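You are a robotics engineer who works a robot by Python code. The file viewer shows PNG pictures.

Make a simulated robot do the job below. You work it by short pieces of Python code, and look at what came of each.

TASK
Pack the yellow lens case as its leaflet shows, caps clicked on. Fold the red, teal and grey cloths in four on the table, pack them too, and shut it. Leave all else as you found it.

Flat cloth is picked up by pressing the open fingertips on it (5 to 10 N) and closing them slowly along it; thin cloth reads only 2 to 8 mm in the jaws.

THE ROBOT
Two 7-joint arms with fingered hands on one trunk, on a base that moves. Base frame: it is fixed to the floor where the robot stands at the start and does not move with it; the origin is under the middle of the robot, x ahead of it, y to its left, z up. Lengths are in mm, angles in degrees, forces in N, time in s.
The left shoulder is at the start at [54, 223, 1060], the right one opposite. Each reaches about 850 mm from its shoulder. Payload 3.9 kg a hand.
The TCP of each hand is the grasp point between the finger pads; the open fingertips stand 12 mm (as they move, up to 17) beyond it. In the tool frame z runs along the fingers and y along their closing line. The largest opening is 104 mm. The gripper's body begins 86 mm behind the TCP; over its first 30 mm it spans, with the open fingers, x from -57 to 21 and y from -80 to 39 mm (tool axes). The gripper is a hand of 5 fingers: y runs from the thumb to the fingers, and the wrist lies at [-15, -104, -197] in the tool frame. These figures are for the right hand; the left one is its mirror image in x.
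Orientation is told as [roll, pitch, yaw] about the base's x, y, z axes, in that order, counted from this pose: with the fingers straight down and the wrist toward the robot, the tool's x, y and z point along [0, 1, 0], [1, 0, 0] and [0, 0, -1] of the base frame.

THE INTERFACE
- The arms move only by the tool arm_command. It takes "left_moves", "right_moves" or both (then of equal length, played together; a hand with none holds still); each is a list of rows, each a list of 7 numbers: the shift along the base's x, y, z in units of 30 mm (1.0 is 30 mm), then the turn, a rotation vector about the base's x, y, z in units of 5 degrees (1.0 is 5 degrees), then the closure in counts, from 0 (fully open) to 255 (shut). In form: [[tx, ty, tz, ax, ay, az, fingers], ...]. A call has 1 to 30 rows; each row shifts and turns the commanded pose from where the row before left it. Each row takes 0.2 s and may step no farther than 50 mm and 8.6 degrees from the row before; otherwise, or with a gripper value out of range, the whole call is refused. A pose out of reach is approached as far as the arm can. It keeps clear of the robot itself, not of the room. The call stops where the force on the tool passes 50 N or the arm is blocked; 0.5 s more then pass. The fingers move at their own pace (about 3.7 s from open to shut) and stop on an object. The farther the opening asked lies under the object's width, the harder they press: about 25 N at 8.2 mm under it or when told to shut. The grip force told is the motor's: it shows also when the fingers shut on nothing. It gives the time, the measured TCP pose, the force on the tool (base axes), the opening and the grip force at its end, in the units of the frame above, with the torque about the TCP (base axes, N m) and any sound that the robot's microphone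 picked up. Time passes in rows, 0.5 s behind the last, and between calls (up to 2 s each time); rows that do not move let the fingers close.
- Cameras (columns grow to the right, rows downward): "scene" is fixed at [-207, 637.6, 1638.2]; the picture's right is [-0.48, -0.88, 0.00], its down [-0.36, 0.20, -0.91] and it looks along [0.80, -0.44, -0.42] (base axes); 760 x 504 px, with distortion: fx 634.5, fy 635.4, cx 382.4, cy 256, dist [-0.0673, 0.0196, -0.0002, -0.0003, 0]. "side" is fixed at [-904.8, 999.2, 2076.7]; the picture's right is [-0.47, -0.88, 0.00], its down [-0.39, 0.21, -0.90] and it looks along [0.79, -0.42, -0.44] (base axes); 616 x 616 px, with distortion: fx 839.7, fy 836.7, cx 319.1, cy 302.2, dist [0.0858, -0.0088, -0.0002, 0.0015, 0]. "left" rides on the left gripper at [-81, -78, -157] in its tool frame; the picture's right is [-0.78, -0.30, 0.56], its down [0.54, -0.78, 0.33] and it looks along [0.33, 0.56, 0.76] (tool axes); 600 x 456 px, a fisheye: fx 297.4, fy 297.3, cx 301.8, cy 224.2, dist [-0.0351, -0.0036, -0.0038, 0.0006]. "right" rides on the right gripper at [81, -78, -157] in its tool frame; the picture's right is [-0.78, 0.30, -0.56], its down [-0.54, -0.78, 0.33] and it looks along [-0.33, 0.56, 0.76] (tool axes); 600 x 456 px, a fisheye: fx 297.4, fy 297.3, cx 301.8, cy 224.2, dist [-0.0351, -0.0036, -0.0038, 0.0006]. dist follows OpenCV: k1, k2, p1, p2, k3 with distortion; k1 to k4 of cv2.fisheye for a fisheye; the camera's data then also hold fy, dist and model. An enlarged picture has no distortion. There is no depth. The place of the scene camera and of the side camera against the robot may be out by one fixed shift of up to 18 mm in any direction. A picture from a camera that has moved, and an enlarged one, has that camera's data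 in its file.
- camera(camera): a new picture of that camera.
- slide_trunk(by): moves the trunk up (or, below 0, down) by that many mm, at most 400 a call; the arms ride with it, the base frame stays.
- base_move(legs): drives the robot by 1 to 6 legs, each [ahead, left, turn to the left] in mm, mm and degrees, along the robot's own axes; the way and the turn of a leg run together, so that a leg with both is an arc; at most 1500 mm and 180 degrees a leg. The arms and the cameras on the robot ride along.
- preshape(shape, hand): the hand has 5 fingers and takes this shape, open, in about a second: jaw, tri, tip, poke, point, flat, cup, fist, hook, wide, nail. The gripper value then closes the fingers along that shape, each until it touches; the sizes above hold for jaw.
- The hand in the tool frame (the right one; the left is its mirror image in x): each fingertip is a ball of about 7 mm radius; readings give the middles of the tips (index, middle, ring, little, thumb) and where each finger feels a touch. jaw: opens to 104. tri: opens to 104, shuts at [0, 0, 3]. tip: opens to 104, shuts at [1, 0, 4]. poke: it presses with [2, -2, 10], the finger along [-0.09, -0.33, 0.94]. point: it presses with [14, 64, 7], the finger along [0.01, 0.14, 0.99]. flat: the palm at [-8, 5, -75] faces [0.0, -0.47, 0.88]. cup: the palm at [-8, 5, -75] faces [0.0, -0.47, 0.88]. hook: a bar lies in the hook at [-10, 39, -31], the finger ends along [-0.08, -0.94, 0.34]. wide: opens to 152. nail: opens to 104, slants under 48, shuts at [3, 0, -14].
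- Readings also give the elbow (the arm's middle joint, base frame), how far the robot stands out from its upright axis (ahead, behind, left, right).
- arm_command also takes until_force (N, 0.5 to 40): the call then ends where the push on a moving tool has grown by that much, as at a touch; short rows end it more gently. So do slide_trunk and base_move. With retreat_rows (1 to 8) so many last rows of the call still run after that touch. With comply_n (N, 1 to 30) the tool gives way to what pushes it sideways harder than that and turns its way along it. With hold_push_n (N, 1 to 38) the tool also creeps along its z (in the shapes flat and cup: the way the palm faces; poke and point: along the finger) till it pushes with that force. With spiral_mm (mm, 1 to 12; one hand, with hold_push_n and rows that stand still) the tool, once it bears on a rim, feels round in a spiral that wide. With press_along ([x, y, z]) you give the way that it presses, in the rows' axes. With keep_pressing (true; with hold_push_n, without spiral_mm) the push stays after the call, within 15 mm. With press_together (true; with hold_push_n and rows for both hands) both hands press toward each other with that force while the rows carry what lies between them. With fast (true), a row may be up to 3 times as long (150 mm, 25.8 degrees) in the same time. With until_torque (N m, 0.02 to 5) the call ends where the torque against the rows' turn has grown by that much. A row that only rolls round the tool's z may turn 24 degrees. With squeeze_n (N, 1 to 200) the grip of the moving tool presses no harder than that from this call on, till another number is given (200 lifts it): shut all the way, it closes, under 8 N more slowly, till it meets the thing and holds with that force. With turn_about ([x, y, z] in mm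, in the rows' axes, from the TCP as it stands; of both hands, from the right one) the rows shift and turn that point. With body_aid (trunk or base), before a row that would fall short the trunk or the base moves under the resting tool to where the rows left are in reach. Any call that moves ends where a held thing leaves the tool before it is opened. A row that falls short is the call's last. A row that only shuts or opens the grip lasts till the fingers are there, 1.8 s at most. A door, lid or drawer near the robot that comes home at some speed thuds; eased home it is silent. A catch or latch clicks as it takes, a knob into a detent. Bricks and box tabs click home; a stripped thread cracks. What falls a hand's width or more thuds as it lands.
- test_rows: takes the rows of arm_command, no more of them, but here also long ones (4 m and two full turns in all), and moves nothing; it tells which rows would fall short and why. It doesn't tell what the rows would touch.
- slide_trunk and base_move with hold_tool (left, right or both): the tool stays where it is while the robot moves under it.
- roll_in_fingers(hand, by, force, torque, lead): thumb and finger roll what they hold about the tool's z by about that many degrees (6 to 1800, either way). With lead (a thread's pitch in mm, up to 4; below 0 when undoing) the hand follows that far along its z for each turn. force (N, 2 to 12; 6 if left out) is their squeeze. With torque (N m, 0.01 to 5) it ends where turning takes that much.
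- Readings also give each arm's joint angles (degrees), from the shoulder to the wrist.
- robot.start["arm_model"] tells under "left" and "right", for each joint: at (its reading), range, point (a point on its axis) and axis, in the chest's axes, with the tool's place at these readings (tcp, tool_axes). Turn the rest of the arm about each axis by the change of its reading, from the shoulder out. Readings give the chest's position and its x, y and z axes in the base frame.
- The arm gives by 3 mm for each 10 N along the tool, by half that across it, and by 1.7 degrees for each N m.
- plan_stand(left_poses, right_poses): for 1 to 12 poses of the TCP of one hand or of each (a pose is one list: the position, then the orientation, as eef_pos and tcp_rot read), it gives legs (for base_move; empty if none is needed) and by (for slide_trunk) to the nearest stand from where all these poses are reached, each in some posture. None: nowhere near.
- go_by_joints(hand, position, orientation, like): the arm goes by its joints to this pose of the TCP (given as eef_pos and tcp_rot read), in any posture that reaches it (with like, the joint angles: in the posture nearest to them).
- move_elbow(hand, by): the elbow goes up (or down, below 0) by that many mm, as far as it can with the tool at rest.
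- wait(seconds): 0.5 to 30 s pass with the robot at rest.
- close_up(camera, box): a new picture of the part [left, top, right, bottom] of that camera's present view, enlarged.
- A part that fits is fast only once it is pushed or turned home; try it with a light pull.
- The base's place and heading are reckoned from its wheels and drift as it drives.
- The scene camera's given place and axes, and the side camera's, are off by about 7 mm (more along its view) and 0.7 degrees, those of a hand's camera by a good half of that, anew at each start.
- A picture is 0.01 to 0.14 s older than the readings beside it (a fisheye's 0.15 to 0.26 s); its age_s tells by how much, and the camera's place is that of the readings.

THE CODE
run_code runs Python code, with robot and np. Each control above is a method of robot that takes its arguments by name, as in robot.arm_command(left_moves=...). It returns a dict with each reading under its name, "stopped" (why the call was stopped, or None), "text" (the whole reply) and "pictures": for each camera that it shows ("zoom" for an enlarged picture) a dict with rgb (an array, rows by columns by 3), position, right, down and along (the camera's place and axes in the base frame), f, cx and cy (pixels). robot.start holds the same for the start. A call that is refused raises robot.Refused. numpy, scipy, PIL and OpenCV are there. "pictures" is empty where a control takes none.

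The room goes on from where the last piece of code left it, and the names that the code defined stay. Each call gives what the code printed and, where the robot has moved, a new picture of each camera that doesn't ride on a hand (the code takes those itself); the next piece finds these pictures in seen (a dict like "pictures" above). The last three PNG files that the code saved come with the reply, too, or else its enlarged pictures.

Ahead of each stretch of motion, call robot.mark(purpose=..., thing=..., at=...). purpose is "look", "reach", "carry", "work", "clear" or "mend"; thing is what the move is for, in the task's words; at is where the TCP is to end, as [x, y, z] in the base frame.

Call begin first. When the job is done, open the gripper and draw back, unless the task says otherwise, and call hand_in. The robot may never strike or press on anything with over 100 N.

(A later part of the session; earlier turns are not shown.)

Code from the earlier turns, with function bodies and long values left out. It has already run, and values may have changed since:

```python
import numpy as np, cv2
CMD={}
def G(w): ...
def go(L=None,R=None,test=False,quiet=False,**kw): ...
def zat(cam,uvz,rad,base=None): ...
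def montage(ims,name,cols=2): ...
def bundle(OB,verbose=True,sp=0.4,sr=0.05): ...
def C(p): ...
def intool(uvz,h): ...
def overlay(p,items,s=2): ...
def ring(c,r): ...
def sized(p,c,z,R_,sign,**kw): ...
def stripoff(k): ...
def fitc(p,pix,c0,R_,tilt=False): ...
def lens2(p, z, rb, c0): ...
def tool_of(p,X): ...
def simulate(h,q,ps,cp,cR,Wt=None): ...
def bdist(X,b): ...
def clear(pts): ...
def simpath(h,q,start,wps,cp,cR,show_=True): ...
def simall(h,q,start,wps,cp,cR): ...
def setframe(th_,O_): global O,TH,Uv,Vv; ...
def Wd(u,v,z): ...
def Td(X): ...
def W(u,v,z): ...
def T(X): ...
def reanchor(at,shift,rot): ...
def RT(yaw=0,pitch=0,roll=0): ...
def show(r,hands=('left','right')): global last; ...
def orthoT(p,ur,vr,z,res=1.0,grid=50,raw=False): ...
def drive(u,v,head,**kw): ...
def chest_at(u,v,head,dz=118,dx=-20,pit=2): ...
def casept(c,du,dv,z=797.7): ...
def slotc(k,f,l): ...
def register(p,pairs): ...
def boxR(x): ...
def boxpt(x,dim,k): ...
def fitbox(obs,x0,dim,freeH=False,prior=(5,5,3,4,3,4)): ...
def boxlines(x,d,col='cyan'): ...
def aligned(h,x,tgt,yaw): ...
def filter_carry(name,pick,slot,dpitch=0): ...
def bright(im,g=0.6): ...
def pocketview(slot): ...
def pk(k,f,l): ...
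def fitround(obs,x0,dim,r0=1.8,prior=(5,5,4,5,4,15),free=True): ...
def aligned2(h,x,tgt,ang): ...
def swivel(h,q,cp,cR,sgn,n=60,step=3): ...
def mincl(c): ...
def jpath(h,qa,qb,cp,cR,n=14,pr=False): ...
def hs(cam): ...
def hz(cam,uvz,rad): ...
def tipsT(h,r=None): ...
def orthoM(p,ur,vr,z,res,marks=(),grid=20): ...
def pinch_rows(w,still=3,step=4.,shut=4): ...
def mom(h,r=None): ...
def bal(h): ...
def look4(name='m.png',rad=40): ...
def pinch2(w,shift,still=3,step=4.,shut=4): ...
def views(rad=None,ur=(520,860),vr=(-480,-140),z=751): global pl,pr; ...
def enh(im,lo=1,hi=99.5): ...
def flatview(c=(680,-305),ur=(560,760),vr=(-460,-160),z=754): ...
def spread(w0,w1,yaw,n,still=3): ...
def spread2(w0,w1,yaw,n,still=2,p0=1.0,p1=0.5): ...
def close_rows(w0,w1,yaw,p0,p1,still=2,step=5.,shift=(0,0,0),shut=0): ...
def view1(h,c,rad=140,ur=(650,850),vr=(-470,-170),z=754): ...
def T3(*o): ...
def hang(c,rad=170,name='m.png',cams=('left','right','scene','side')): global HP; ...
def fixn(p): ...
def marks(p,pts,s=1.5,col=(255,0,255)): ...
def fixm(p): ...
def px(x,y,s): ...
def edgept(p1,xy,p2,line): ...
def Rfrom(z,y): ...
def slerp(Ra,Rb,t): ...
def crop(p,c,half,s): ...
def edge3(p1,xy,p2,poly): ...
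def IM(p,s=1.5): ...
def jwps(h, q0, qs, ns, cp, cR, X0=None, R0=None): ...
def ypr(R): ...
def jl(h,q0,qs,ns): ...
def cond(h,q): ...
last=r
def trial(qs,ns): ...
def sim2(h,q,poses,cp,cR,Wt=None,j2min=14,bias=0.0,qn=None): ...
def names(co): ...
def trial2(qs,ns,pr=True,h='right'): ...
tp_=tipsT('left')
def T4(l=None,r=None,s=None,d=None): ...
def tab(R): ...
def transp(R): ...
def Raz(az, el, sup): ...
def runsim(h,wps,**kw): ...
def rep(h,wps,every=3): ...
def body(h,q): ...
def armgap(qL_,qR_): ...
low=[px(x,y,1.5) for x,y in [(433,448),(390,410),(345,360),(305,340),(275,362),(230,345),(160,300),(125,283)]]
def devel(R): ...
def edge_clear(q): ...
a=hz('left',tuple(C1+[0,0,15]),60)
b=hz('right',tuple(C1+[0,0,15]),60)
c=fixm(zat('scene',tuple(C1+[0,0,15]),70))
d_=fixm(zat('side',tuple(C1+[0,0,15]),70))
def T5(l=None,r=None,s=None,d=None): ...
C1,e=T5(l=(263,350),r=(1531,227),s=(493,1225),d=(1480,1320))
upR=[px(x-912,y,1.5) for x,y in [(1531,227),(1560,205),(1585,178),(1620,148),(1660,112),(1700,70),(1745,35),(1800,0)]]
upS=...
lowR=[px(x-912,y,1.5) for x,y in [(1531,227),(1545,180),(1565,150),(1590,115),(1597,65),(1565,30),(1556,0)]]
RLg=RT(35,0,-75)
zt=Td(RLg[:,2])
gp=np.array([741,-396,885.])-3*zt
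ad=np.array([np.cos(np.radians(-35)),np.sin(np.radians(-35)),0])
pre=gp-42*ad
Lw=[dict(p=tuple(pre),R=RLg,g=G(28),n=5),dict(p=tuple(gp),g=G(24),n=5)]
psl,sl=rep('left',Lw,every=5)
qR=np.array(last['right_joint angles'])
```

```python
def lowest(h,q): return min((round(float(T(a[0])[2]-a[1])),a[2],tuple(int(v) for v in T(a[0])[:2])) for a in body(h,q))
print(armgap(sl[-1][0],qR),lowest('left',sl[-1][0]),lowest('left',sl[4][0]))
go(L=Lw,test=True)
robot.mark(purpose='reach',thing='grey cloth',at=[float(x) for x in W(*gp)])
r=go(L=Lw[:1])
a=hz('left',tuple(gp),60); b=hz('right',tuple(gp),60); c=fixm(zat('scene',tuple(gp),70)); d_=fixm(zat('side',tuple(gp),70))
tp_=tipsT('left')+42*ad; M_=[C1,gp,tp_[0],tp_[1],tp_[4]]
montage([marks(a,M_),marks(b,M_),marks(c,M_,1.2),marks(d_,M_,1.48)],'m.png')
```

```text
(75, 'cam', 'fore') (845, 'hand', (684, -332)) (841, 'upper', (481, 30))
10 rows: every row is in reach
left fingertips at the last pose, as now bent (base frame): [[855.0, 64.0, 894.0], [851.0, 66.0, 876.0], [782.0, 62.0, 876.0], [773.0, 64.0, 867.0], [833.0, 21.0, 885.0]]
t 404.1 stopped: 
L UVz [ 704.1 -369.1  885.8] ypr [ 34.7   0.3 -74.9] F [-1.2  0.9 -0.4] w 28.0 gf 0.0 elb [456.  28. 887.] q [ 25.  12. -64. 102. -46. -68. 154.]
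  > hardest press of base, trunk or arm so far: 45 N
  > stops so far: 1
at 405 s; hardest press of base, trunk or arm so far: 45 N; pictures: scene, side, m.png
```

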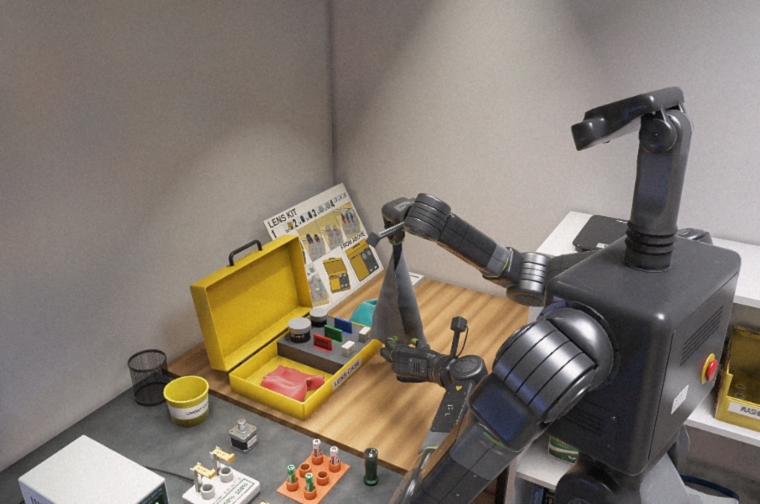

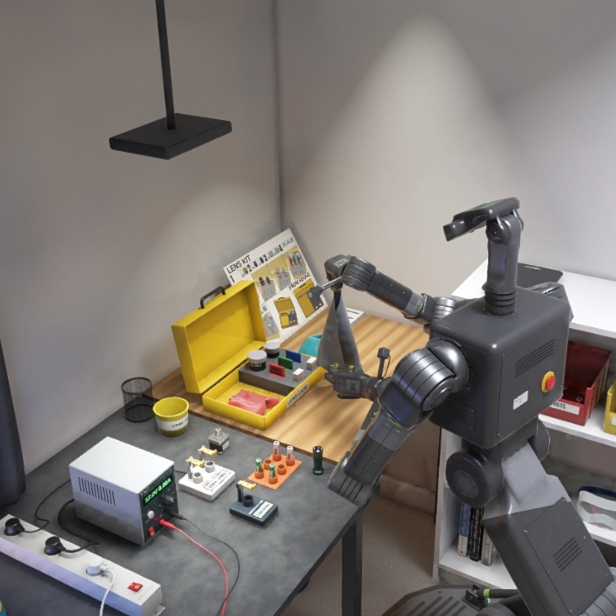

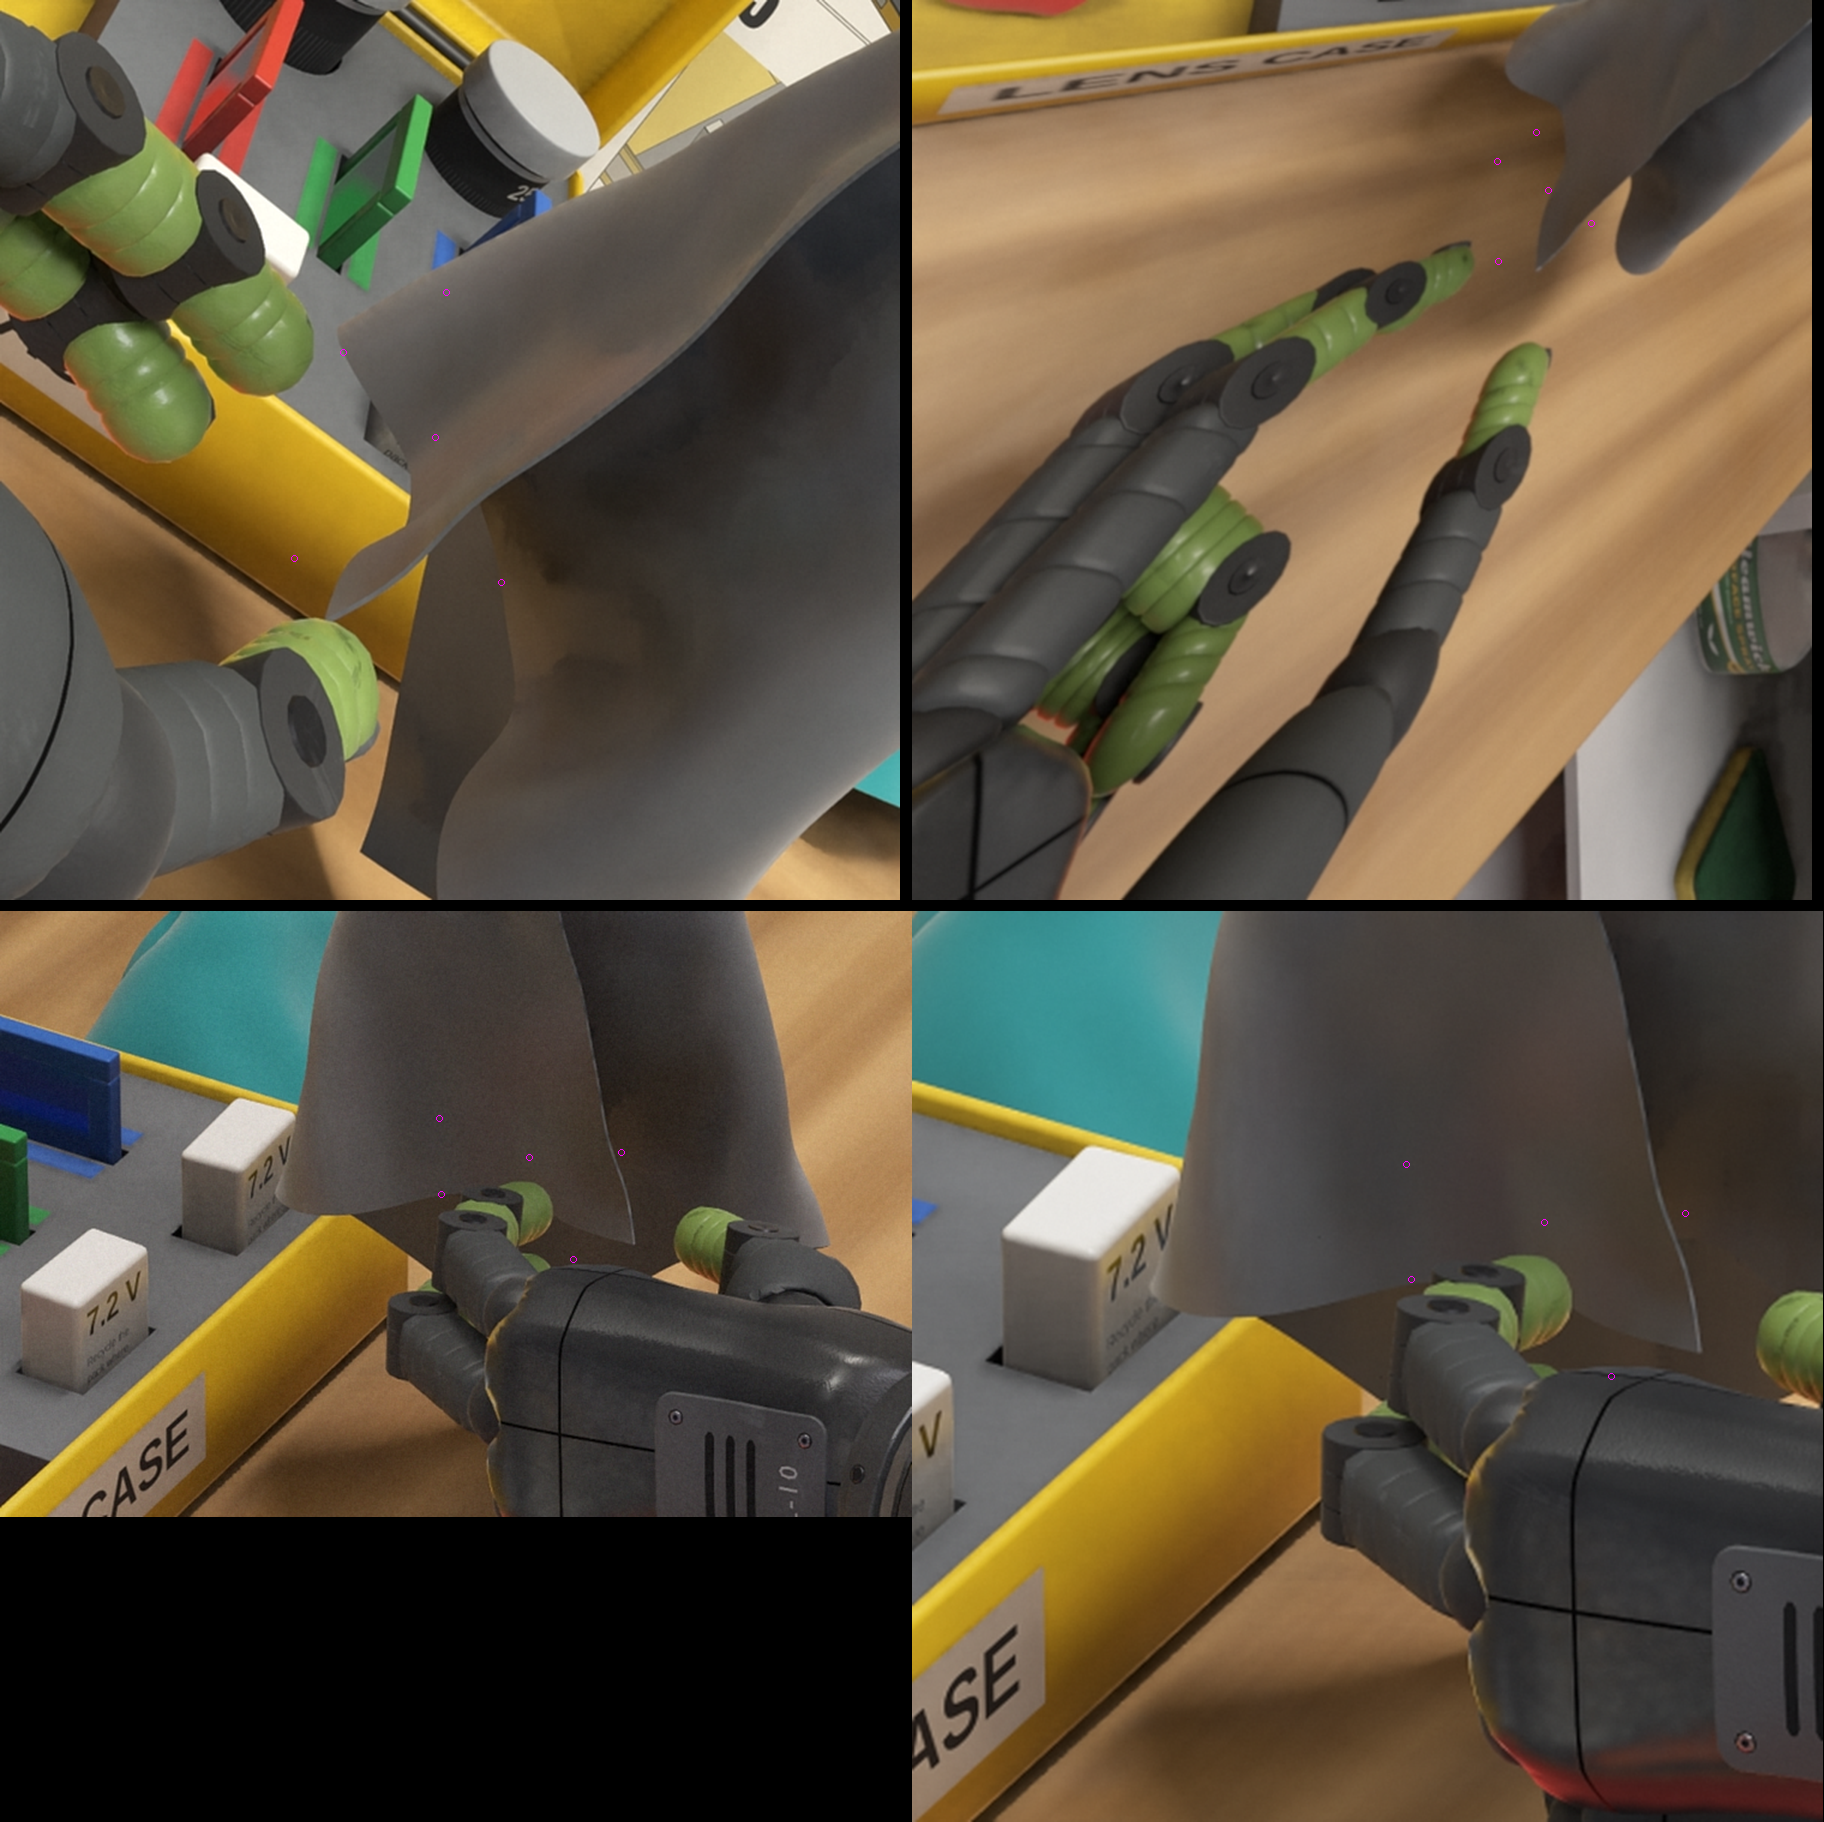

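```python
print(T5(l=(326,619),r=(1538,272),s=(634,1244),d=(1700,1352)))
a=hz('left',tuple(gp),60); b=hz('right',tuple(gp),60); c=fixm(zat('scene',tuple(gp),70)); d_=fixm(zat('side',tuple(gp),70))
montage([marks(a,M_),marks(b,M_),marks(c,M_,1.2),marks(d_,M_,1.48)],'m.png')
```

```text
(array([ 713. , -394.8,  870.3]), [3.3, 2.3, 1.4, 0.9])
at 405 s; hardest press of base, trunk or arm so far: 45 N; pictures: m.png
```

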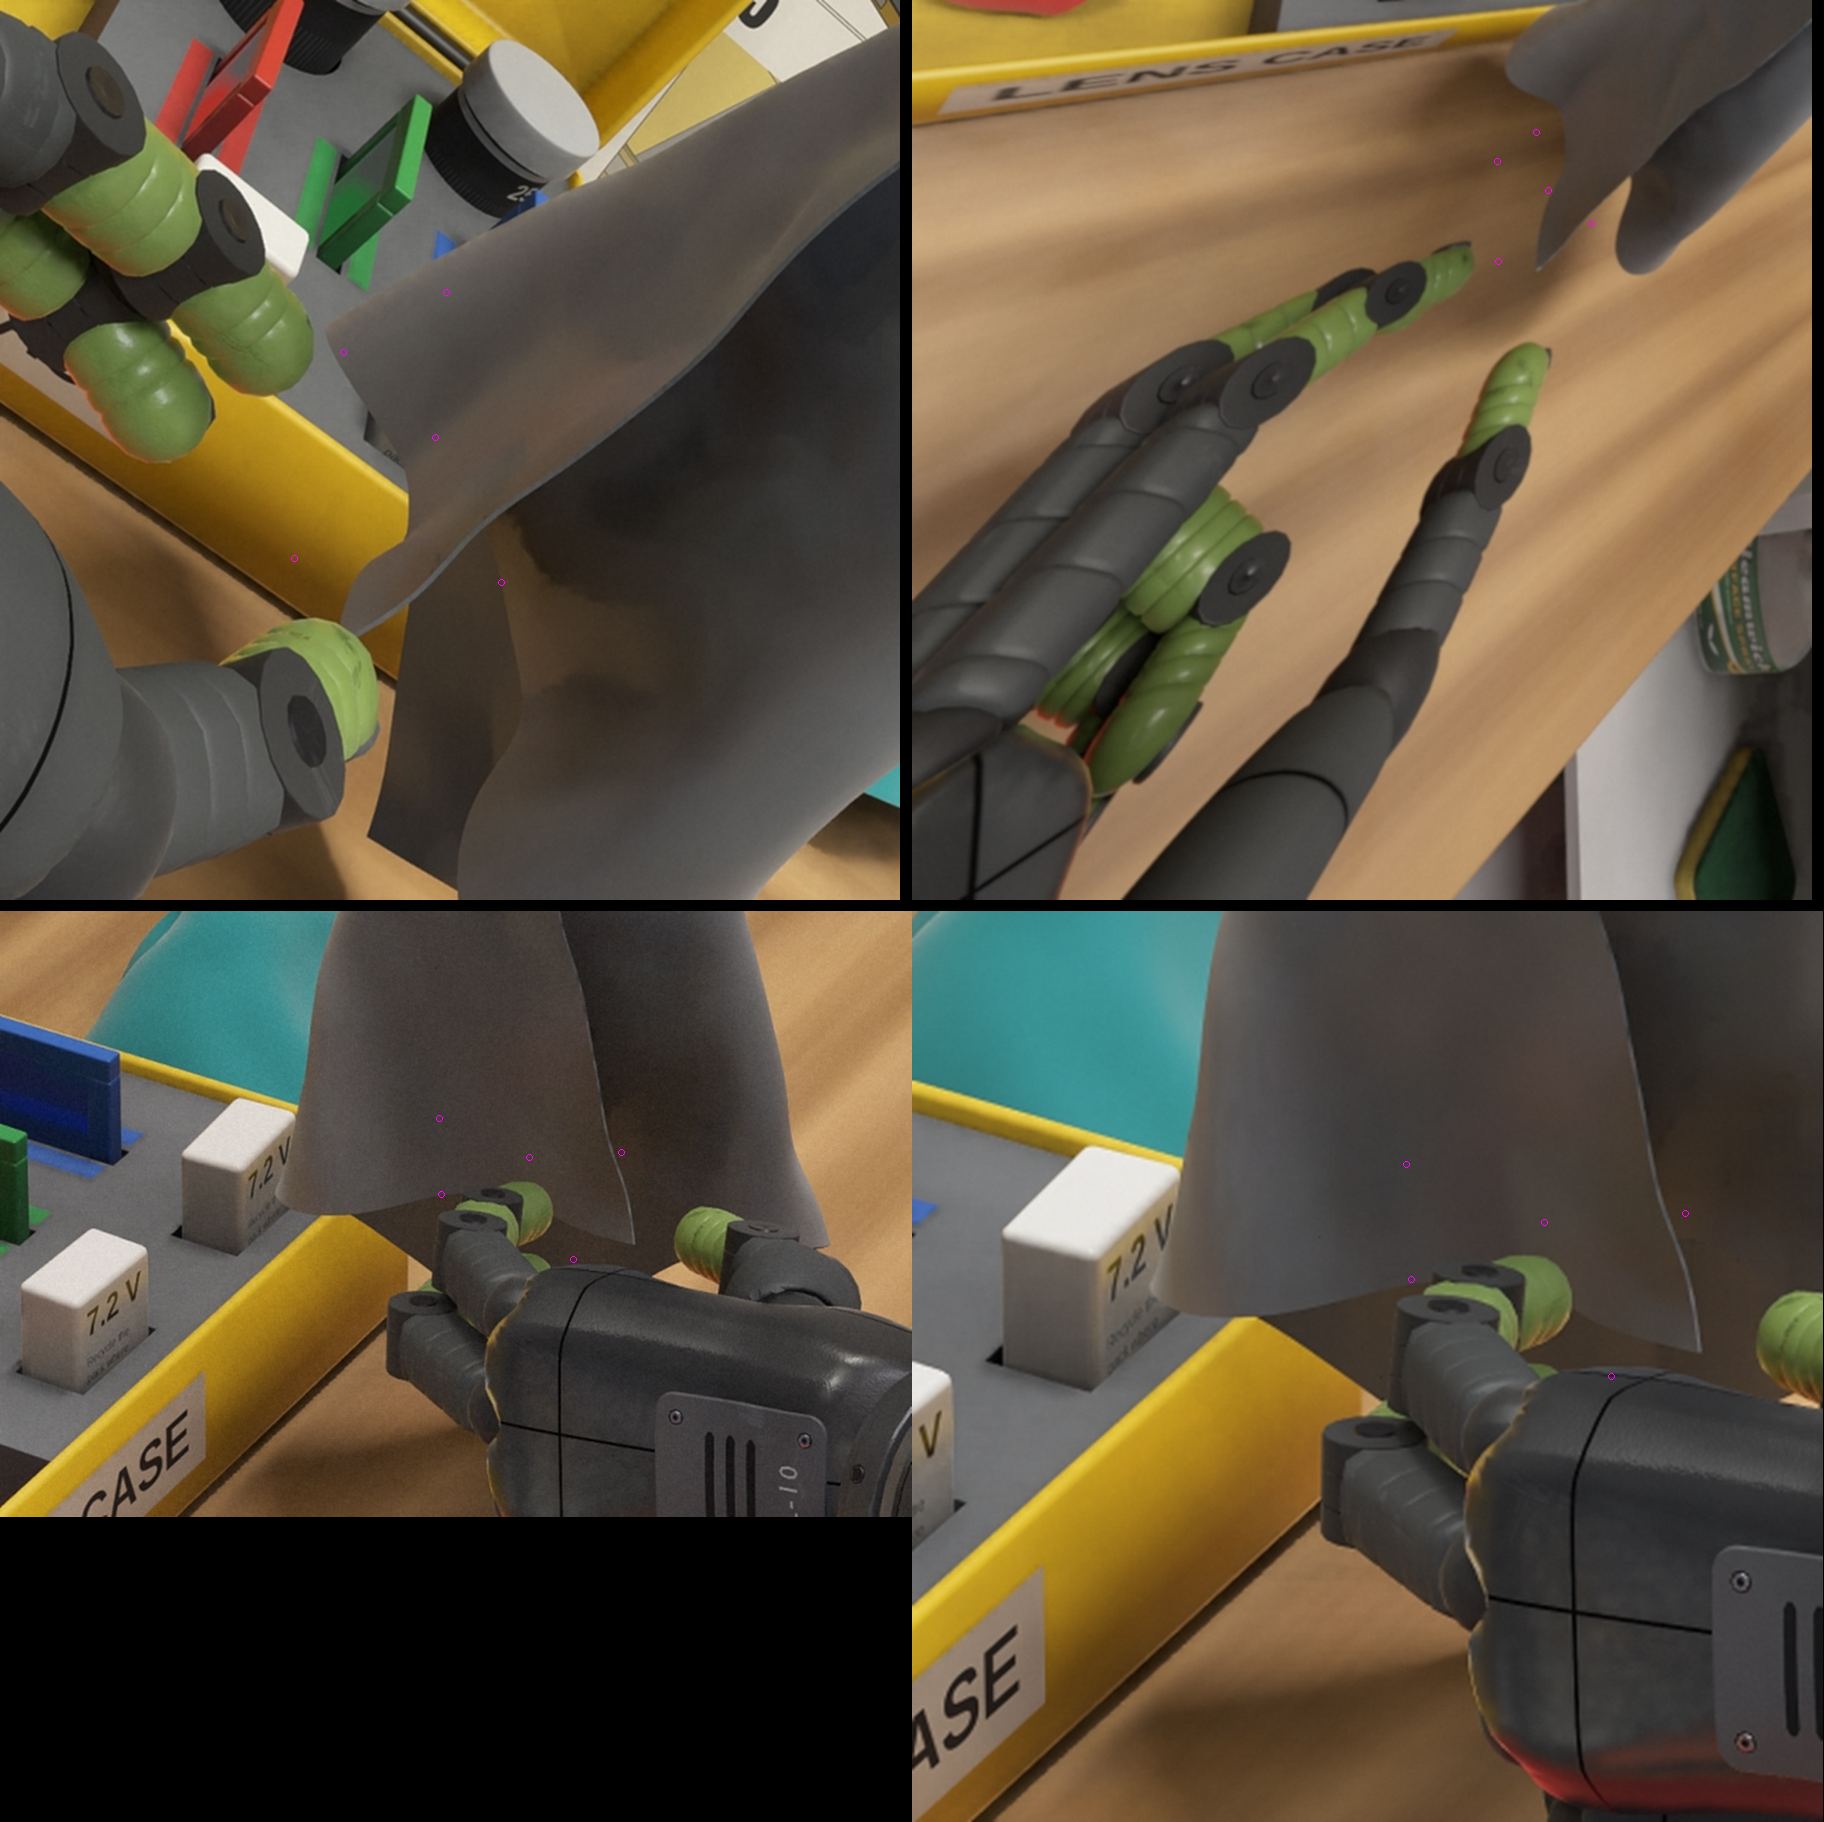

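```python
r=robot.wait(seconds=3); last=r
def quad(cen,rad,M_=()):
    global a,b,c,d_
    cen=tuple(float(x) for x in cen)
    c=fixm(zat('scene',cen,rad*1.15)); d_=fixm(zat('side',cen,rad*1.15)); a=hz('left',cen,rad); b=hz('right',cen,rad)
    montage([marks(a,M_),marks(b,M_),marks(c,M_,1.2),marks(d_,M_,1.48)],'m.png')
quad(gp,60,M_)
```

```text
at 408 s; hardest press of base, trunk or arm so far: 45 N; pictures: scene, side, m.png
```

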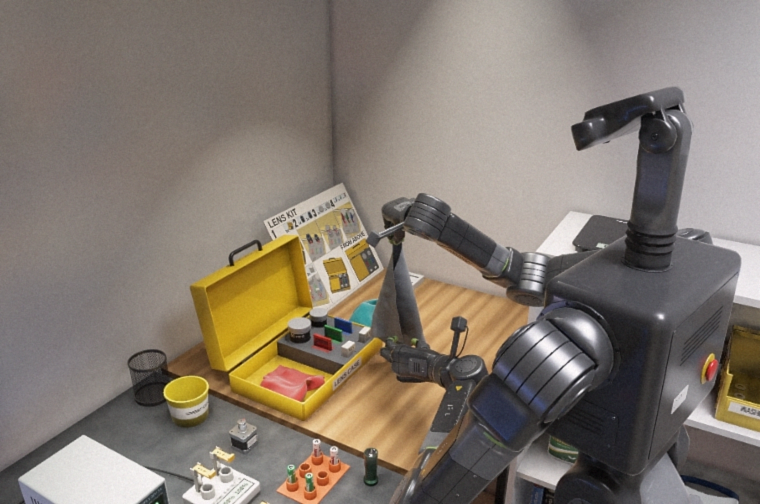

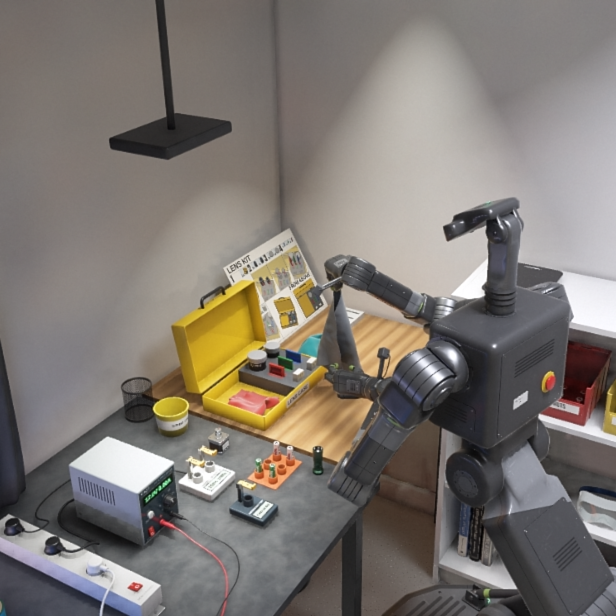

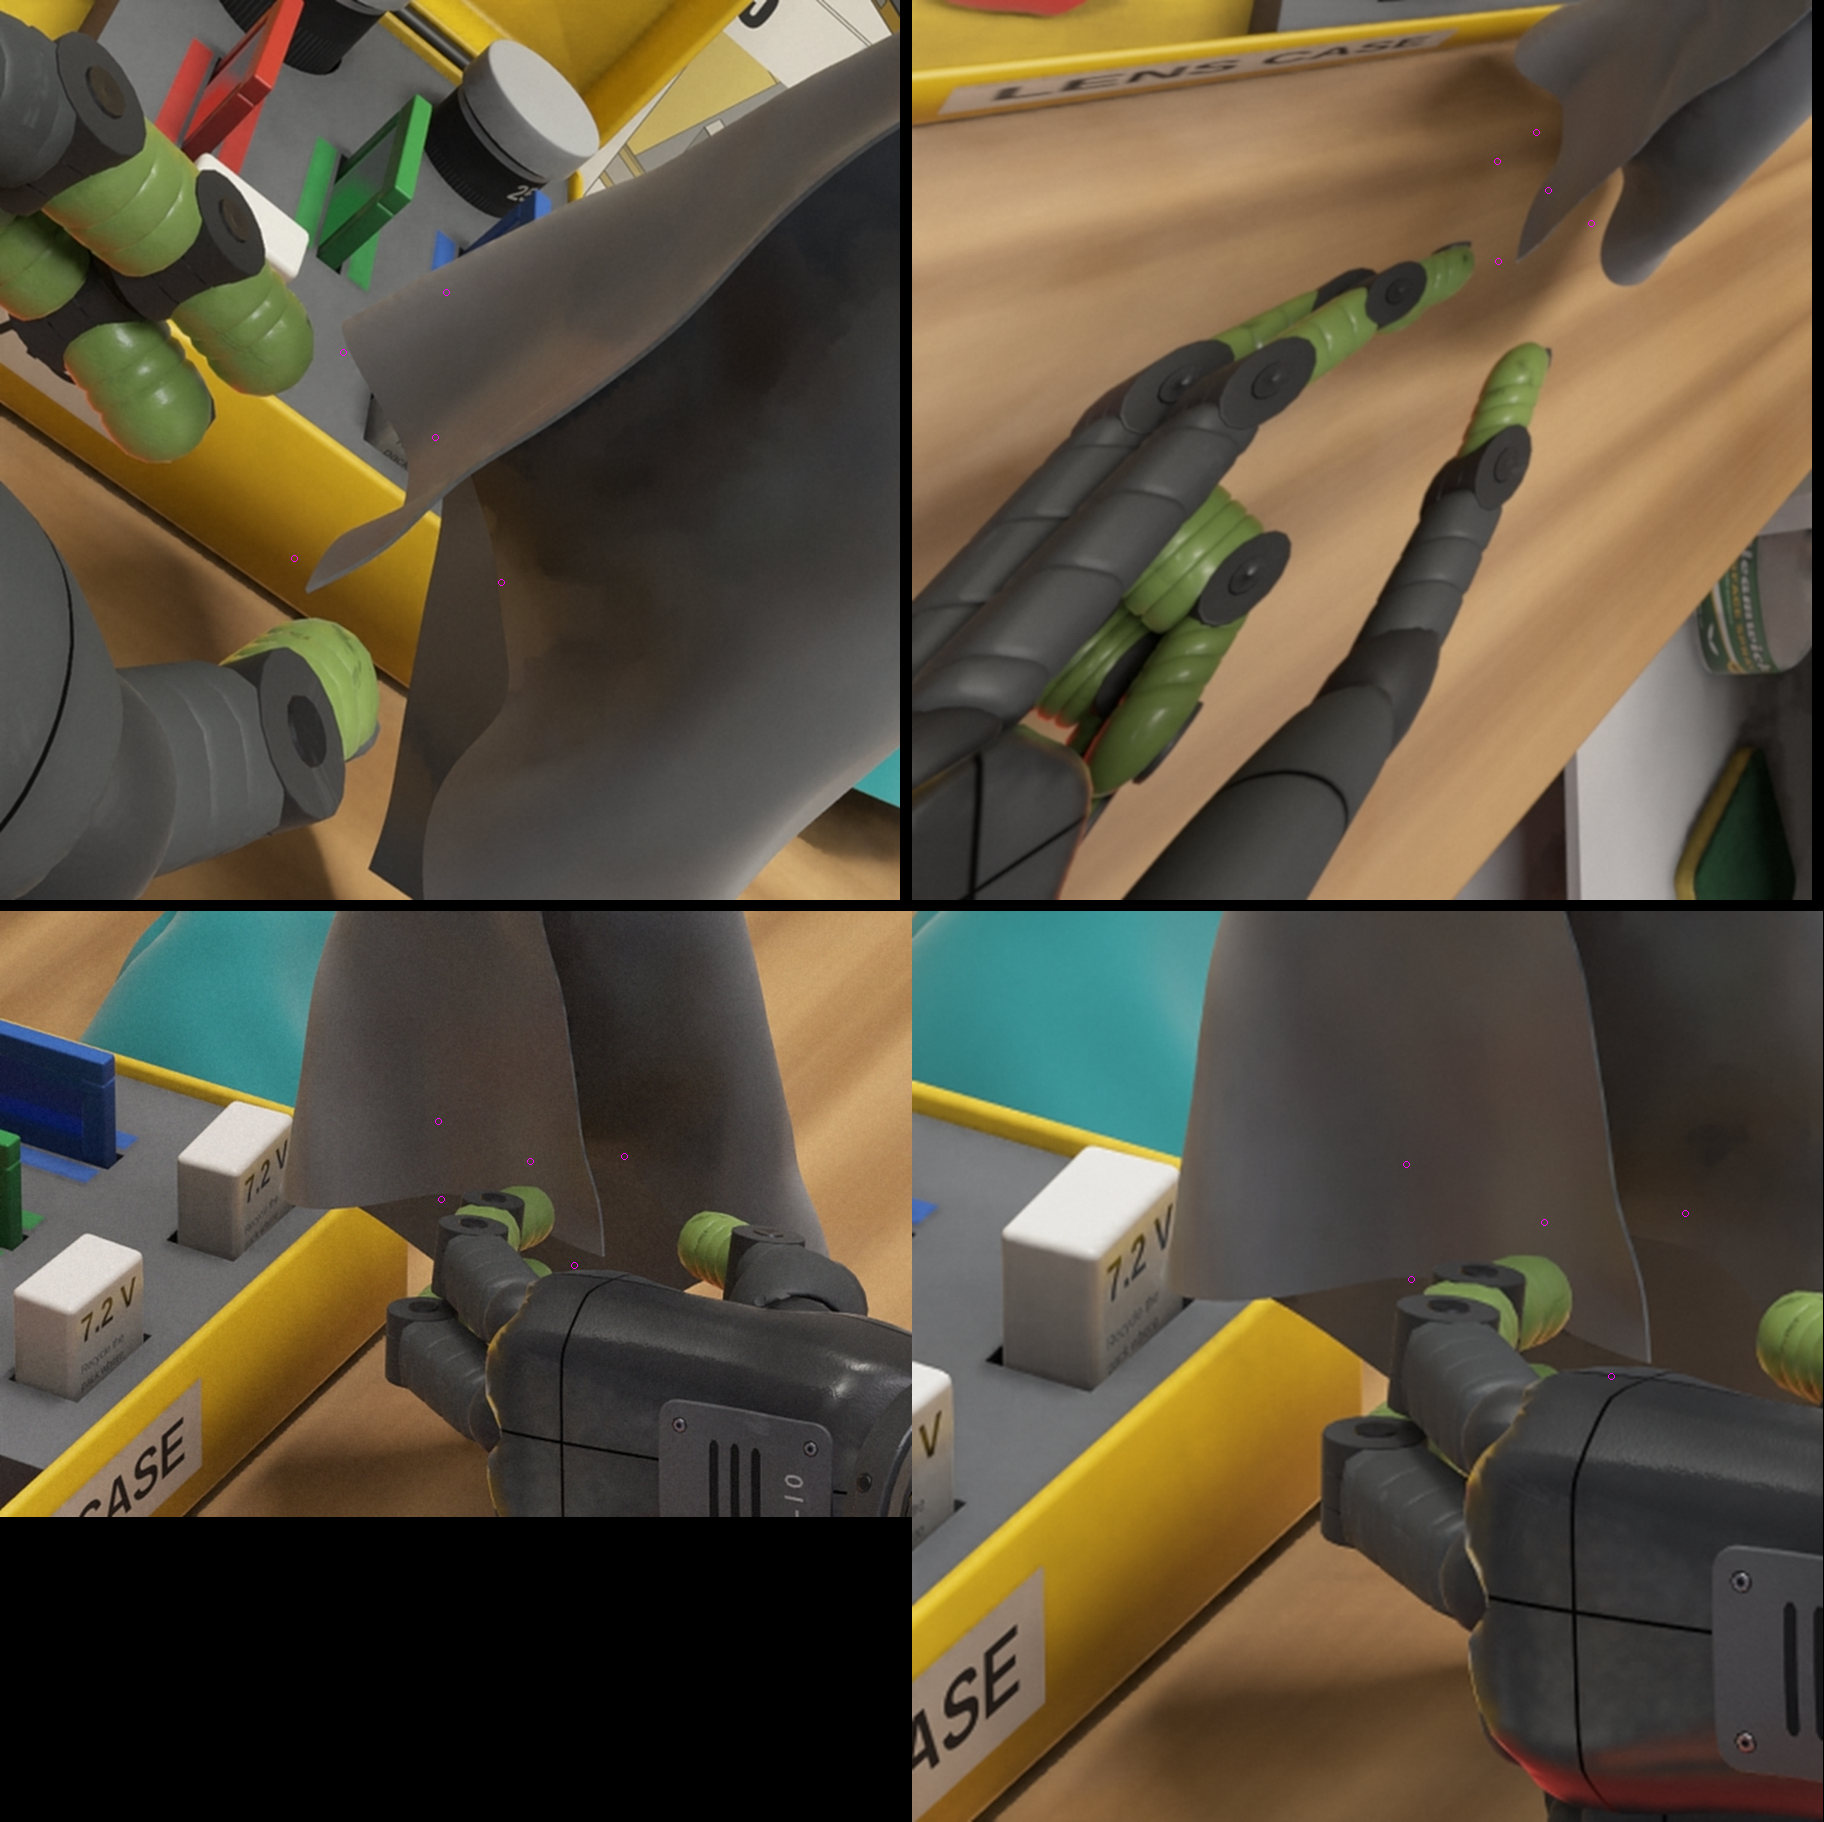

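```python
C1n,e=T5(l=(306,593),r=(1518,260),s=(604,1256),d=(1650,1362)); print(C1n,e)
gp=gp+(C1n-C1)
print(gp)
r=go(L=[dict(p=tuple(gp-20*ad),n=3),dict(p=tuple(gp),g=G(24),n=3),dict(g=255,n=3)],squeeze_n=20)
quad(gp,45)
print(last['left_fingertips'])
```

```text
[ 719.5 -391.7  867.2] [2.1, 1.3, 1.3, 0.7]
[ 735.8 -398.7  886.3]
t 412.2 stopped: 
L UVz [ 735.6 -398.7  887.2] ypr [ 34.7   0.3 -74.9] F [-0.8  0.6  1.9] w 0.0 gf 19.3 elb [470.  -5. 894.] q [ 29.   7. -62.  93. -44. -64. 154.]
  > hardest press of base, trunk or arm so far: 45 N
  > stops so far: 1
[[-7.2, 0.7, 3.3], [8.2, 1.6, 5.2], [23.8, -7.1, -64.7], [35.8, -7.2, -69.0], [0.6, -5.4, 2.5]]
at 413 s; hardest press of base, trunk or arm so far: 45 N; pictures: scene, side, m.png
```

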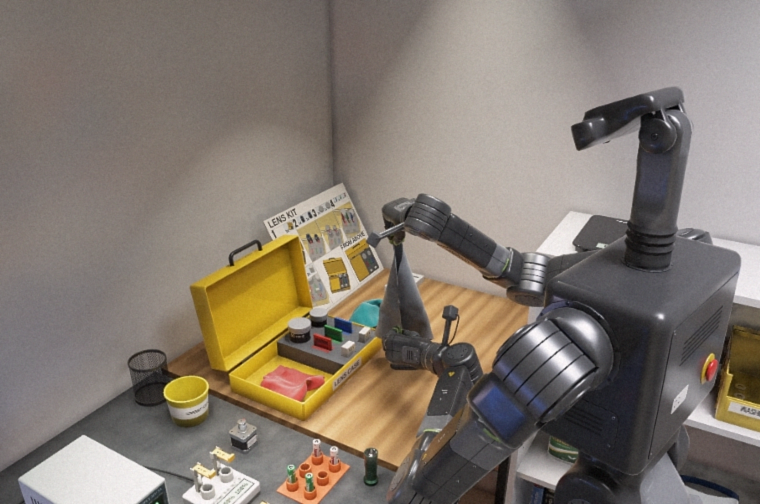

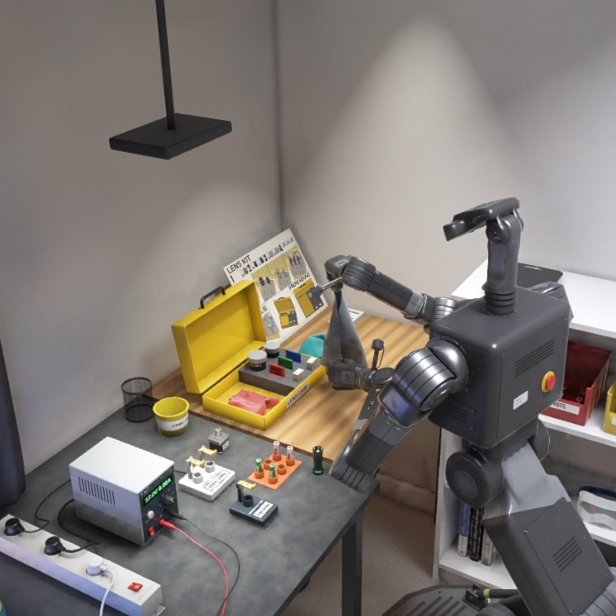

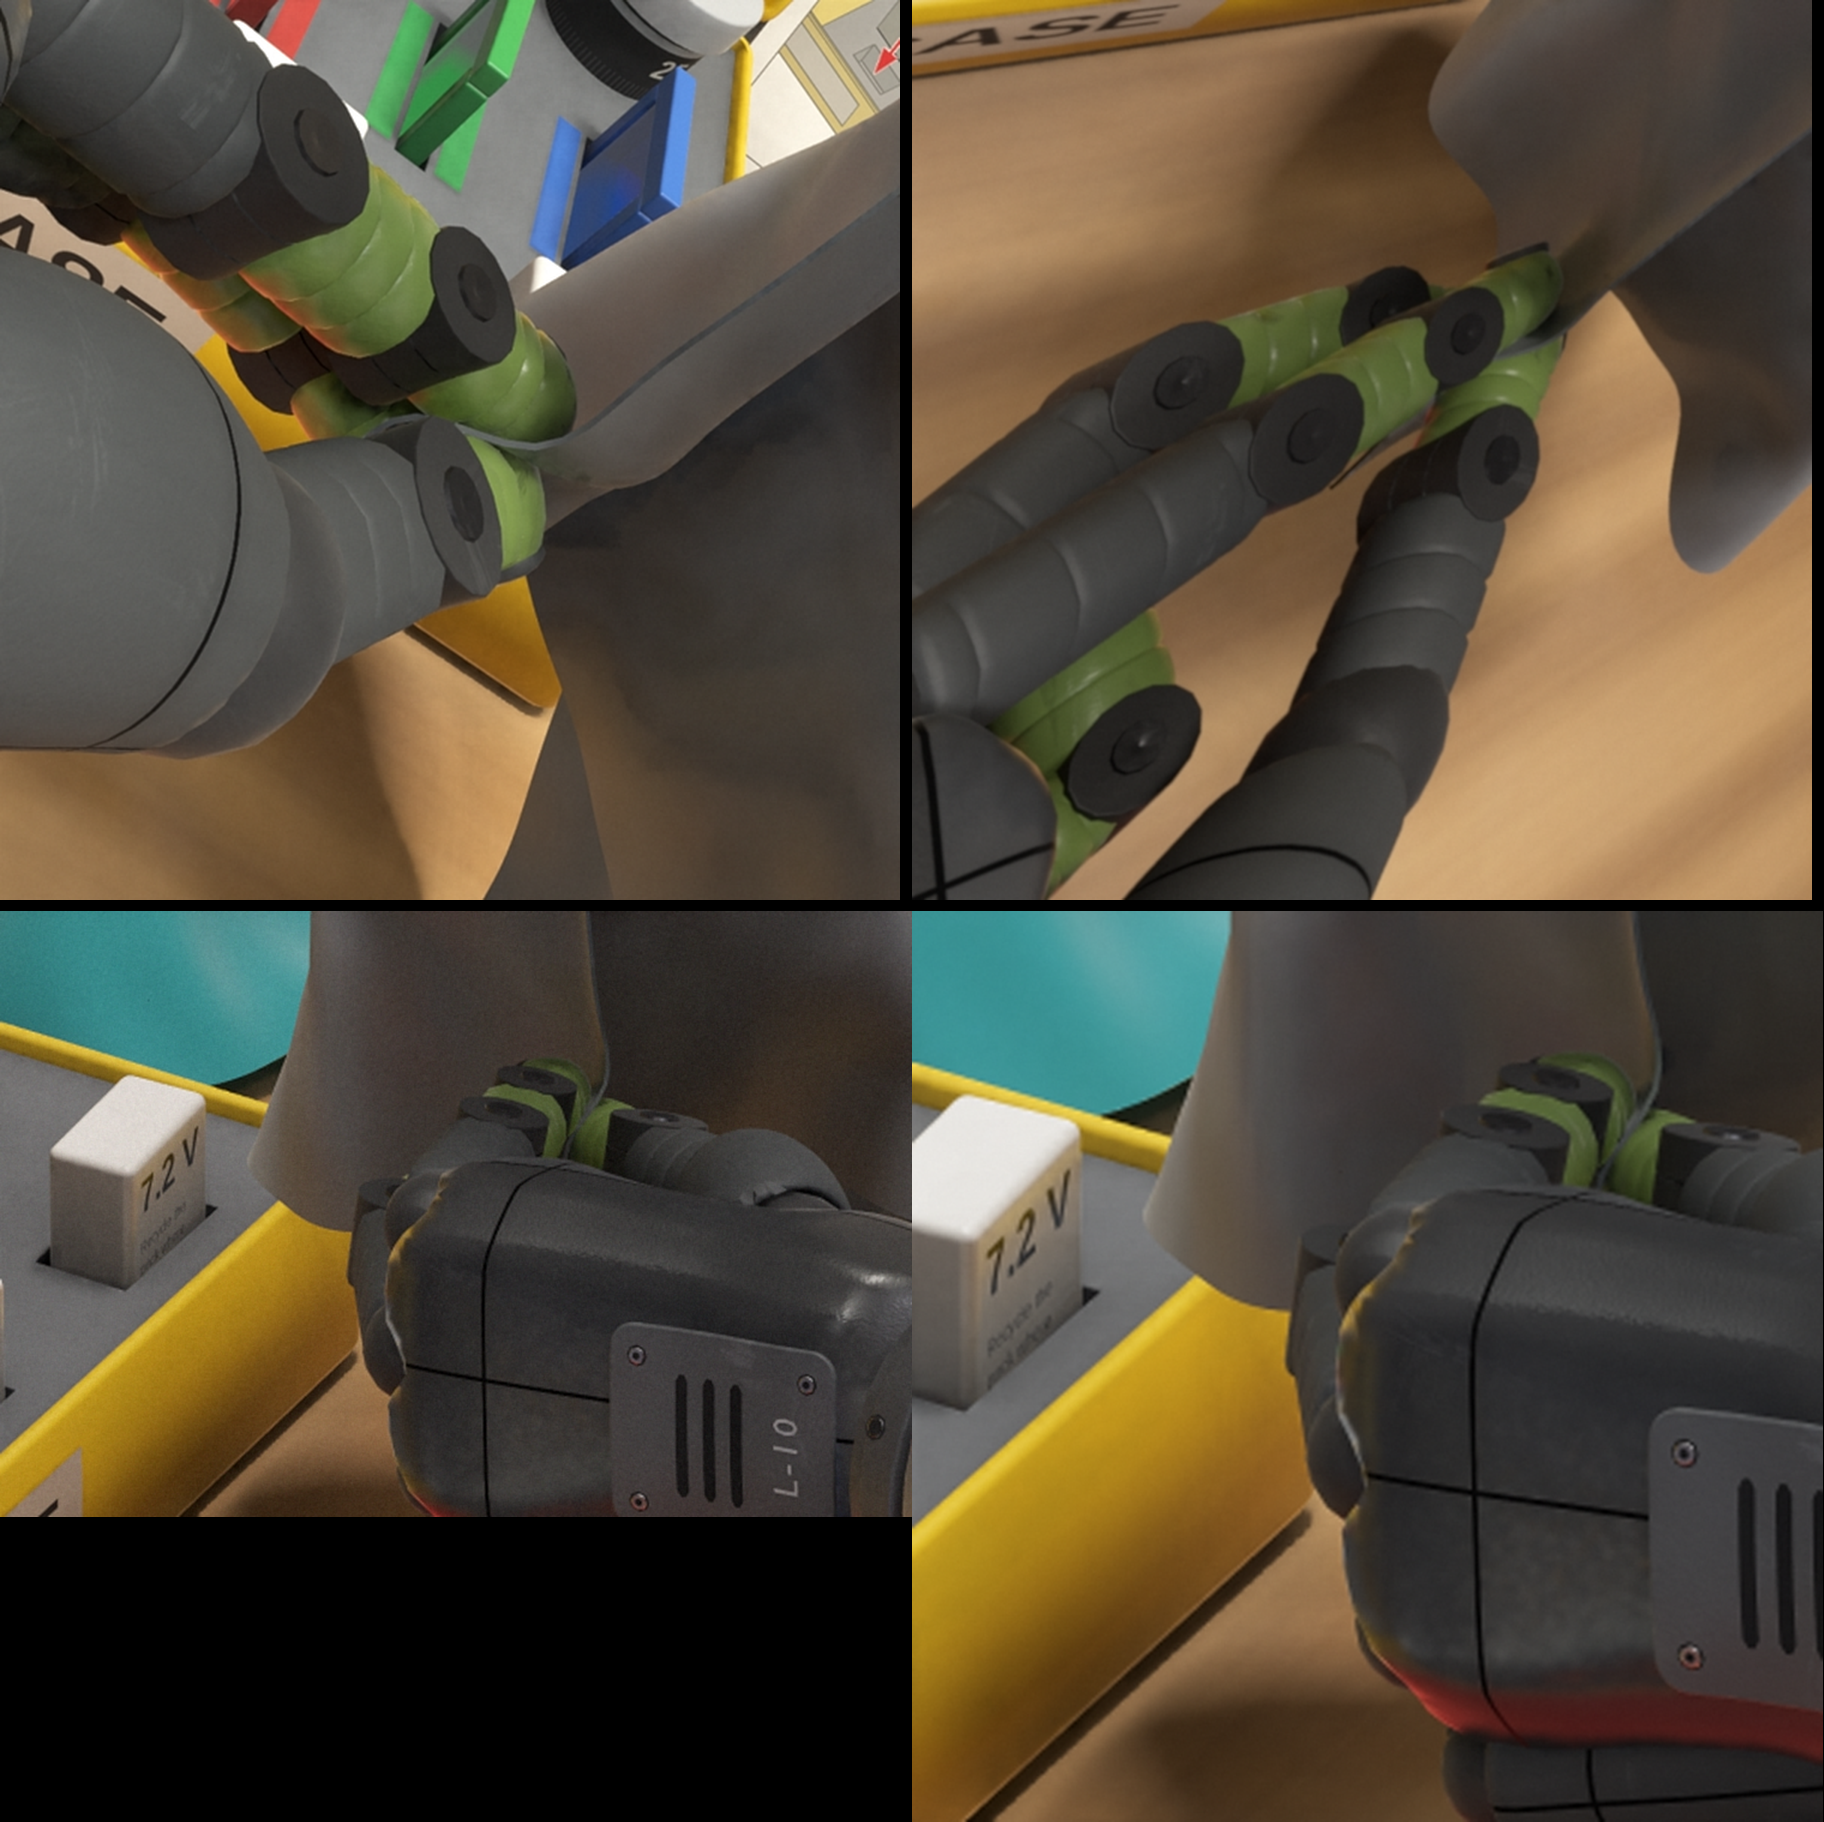

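```python
def both(Lw,Rw,every=3,pr=True):
    psl,sl=runsim('left',Lw,j2min=-25); psr,sr=runsim('right',Rw,j2min=-25)
    n=max(len(sl),len(sr)); g=lambda s,i:s[min(i,len(s)-1)]
    for i in range(n):
        if pr and (i%every==every-1 or i==n-1):
            print(i,'L',np.round(T(g(psl,i)[0])).astype(int),np.round(g(sl,i)[0]).astype(int),'R',np.round(T(g(psr,i)[0])).astype(int),np.round(g(sr,i)[0]).astype(int),'elbR',np.round(g(sr,i)[1]).astype(int),'d %.0f'%np.linalg.norm(g(psl,i)[0]-g(psr,i)[0]),armgap(g(sl,i)[0],g(sr,i)[0])[0],'shelf',edge_clear(g(sr,i)[0]),'err %.2f %.2f'%(g(sl,i)[2],g(sr,i)[2]))
    return sl,sr
pL0=T(CMD['left']['p']);pR0=T(CMD['right']['p']); RL0=CMD['left']['R'];RR0=CMD['right']['R']
pR1=np.array([660,-420,1020.]); RL1=RT(0,-15,-5); RR1=RT(0,-22,25)
v0=(pL0-pR0)/np.linalg.norm(pL0-pR0); v1=np.array([0,1.,0]); om=np.arccos(v0@v1)
Lw=[];Rw=[];N=16
for i in range(1,N+1):
    t=i/N; v=(np.sin((1-t)*om)*v0+np.sin(t*om)*v1)/np.sin(om); dd=207-17*np.sin(np.pi*min(t*1.0,1))**0.7-7*t
    pR_=pR0*(1-t)+pR1*t
    Rw.append(dict(p=tuple(pR_),R=slerp(RR0,RR1,t),n=1)); Lw.append(dict(p=tuple(pR_+v*dd),R=slerp(RL0,RL1,t),n=1))
sl,sr=both(Lw,Rw,2)
go(L=Lw,R=Rw,test=True)
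```

```text
1 L [ 726 -366  898] [ 30  13 -62 103 -36 -69 141] R [ 752 -433 1081] [  60    7  -46  104  -13 -111   40] elbR [ 464 -516 1019] d 197 71 shelf 59 err 0.00 0.00
3 L [ 715 -335  908] [ 32  19 -63 112 -28 -75 130] R [ 739 -431 1072] [  56   10  -42  111   -8 -108   40] elbR [ 447 -528 1001] d 192 79 shelf 47 err 0.00 0.00
5 L [ 705 -308  921] [ 34  23 -63 119 -20 -82 120] R [ 726 -429 1064] [  51   12  -37  116   -1 -104   39] elbR [ 427 -540  983] d 188 75 shelf 35 err 0.00 0.00
7 L [ 696 -285  936] [ 38  26 -62 125 -13 -89 110] R [ 713 -428 1055] [ 47  15 -32 121   6 -99  38] elbR [ 405 -550  966] d 187 58 shelf 25 err 0.00 0.00
9 L [ 686 -264  954] [ 42  27 -61 130  -5 -97 101] R [ 699 -426 1046] [ 42  17 -27 124  15 -94  36] elbR [ 381 -560  950] d 187 50 shelf 15 err 0.00 0.00
11 L [ 677 -247  974] [  48   27  -61  133    2 -106   93] R [ 686 -424 1038] [ 37  20 -21 126  24 -89  34] elbR [ 356 -568  937] d 188 53 shelf 7 err 0.00 0.00
13 L [ 668 -233  996] [  53   26  -60  134    9 -114   86] R [ 673 -422 1029] [ 32  22 -16 127  34 -83  31] elbR [ 330 -575  925] d 192 65 shelf 0 err 0.01 0.00
15 L [ 660 -220 1020] [  64   26  -63  135   20 -114   85] R [ 660 -420 1020] [ 27  24 -11 126  44 -77  26] elbR [ 304 -580  917] d 200 79 shelf -5 err 0.17 0.00
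16 rows: every row is in reach
left fingertips at the last pose, as now bent (base frame): [[687.0, 146.0, 1018.0], [680.0, 158.0, 1015.0], [647.0, 165.0, 1081.0], [639.0, 175.0, 1084.0], [676.0, 148.0, 1016.0]]
right fingertips at the last pose, as now bent (base frame): [[781.0, -10.0, 1022.0], [789.0, -28.0, 1014.0], [794.0, -76.0, 1065.0], [800.0, -87.0, 1064.0], [782.0, -20.0, 1017.0]]
at 413 s; hardest press of base, trunk or arm so far: 45 N; pictures: scene, side
```

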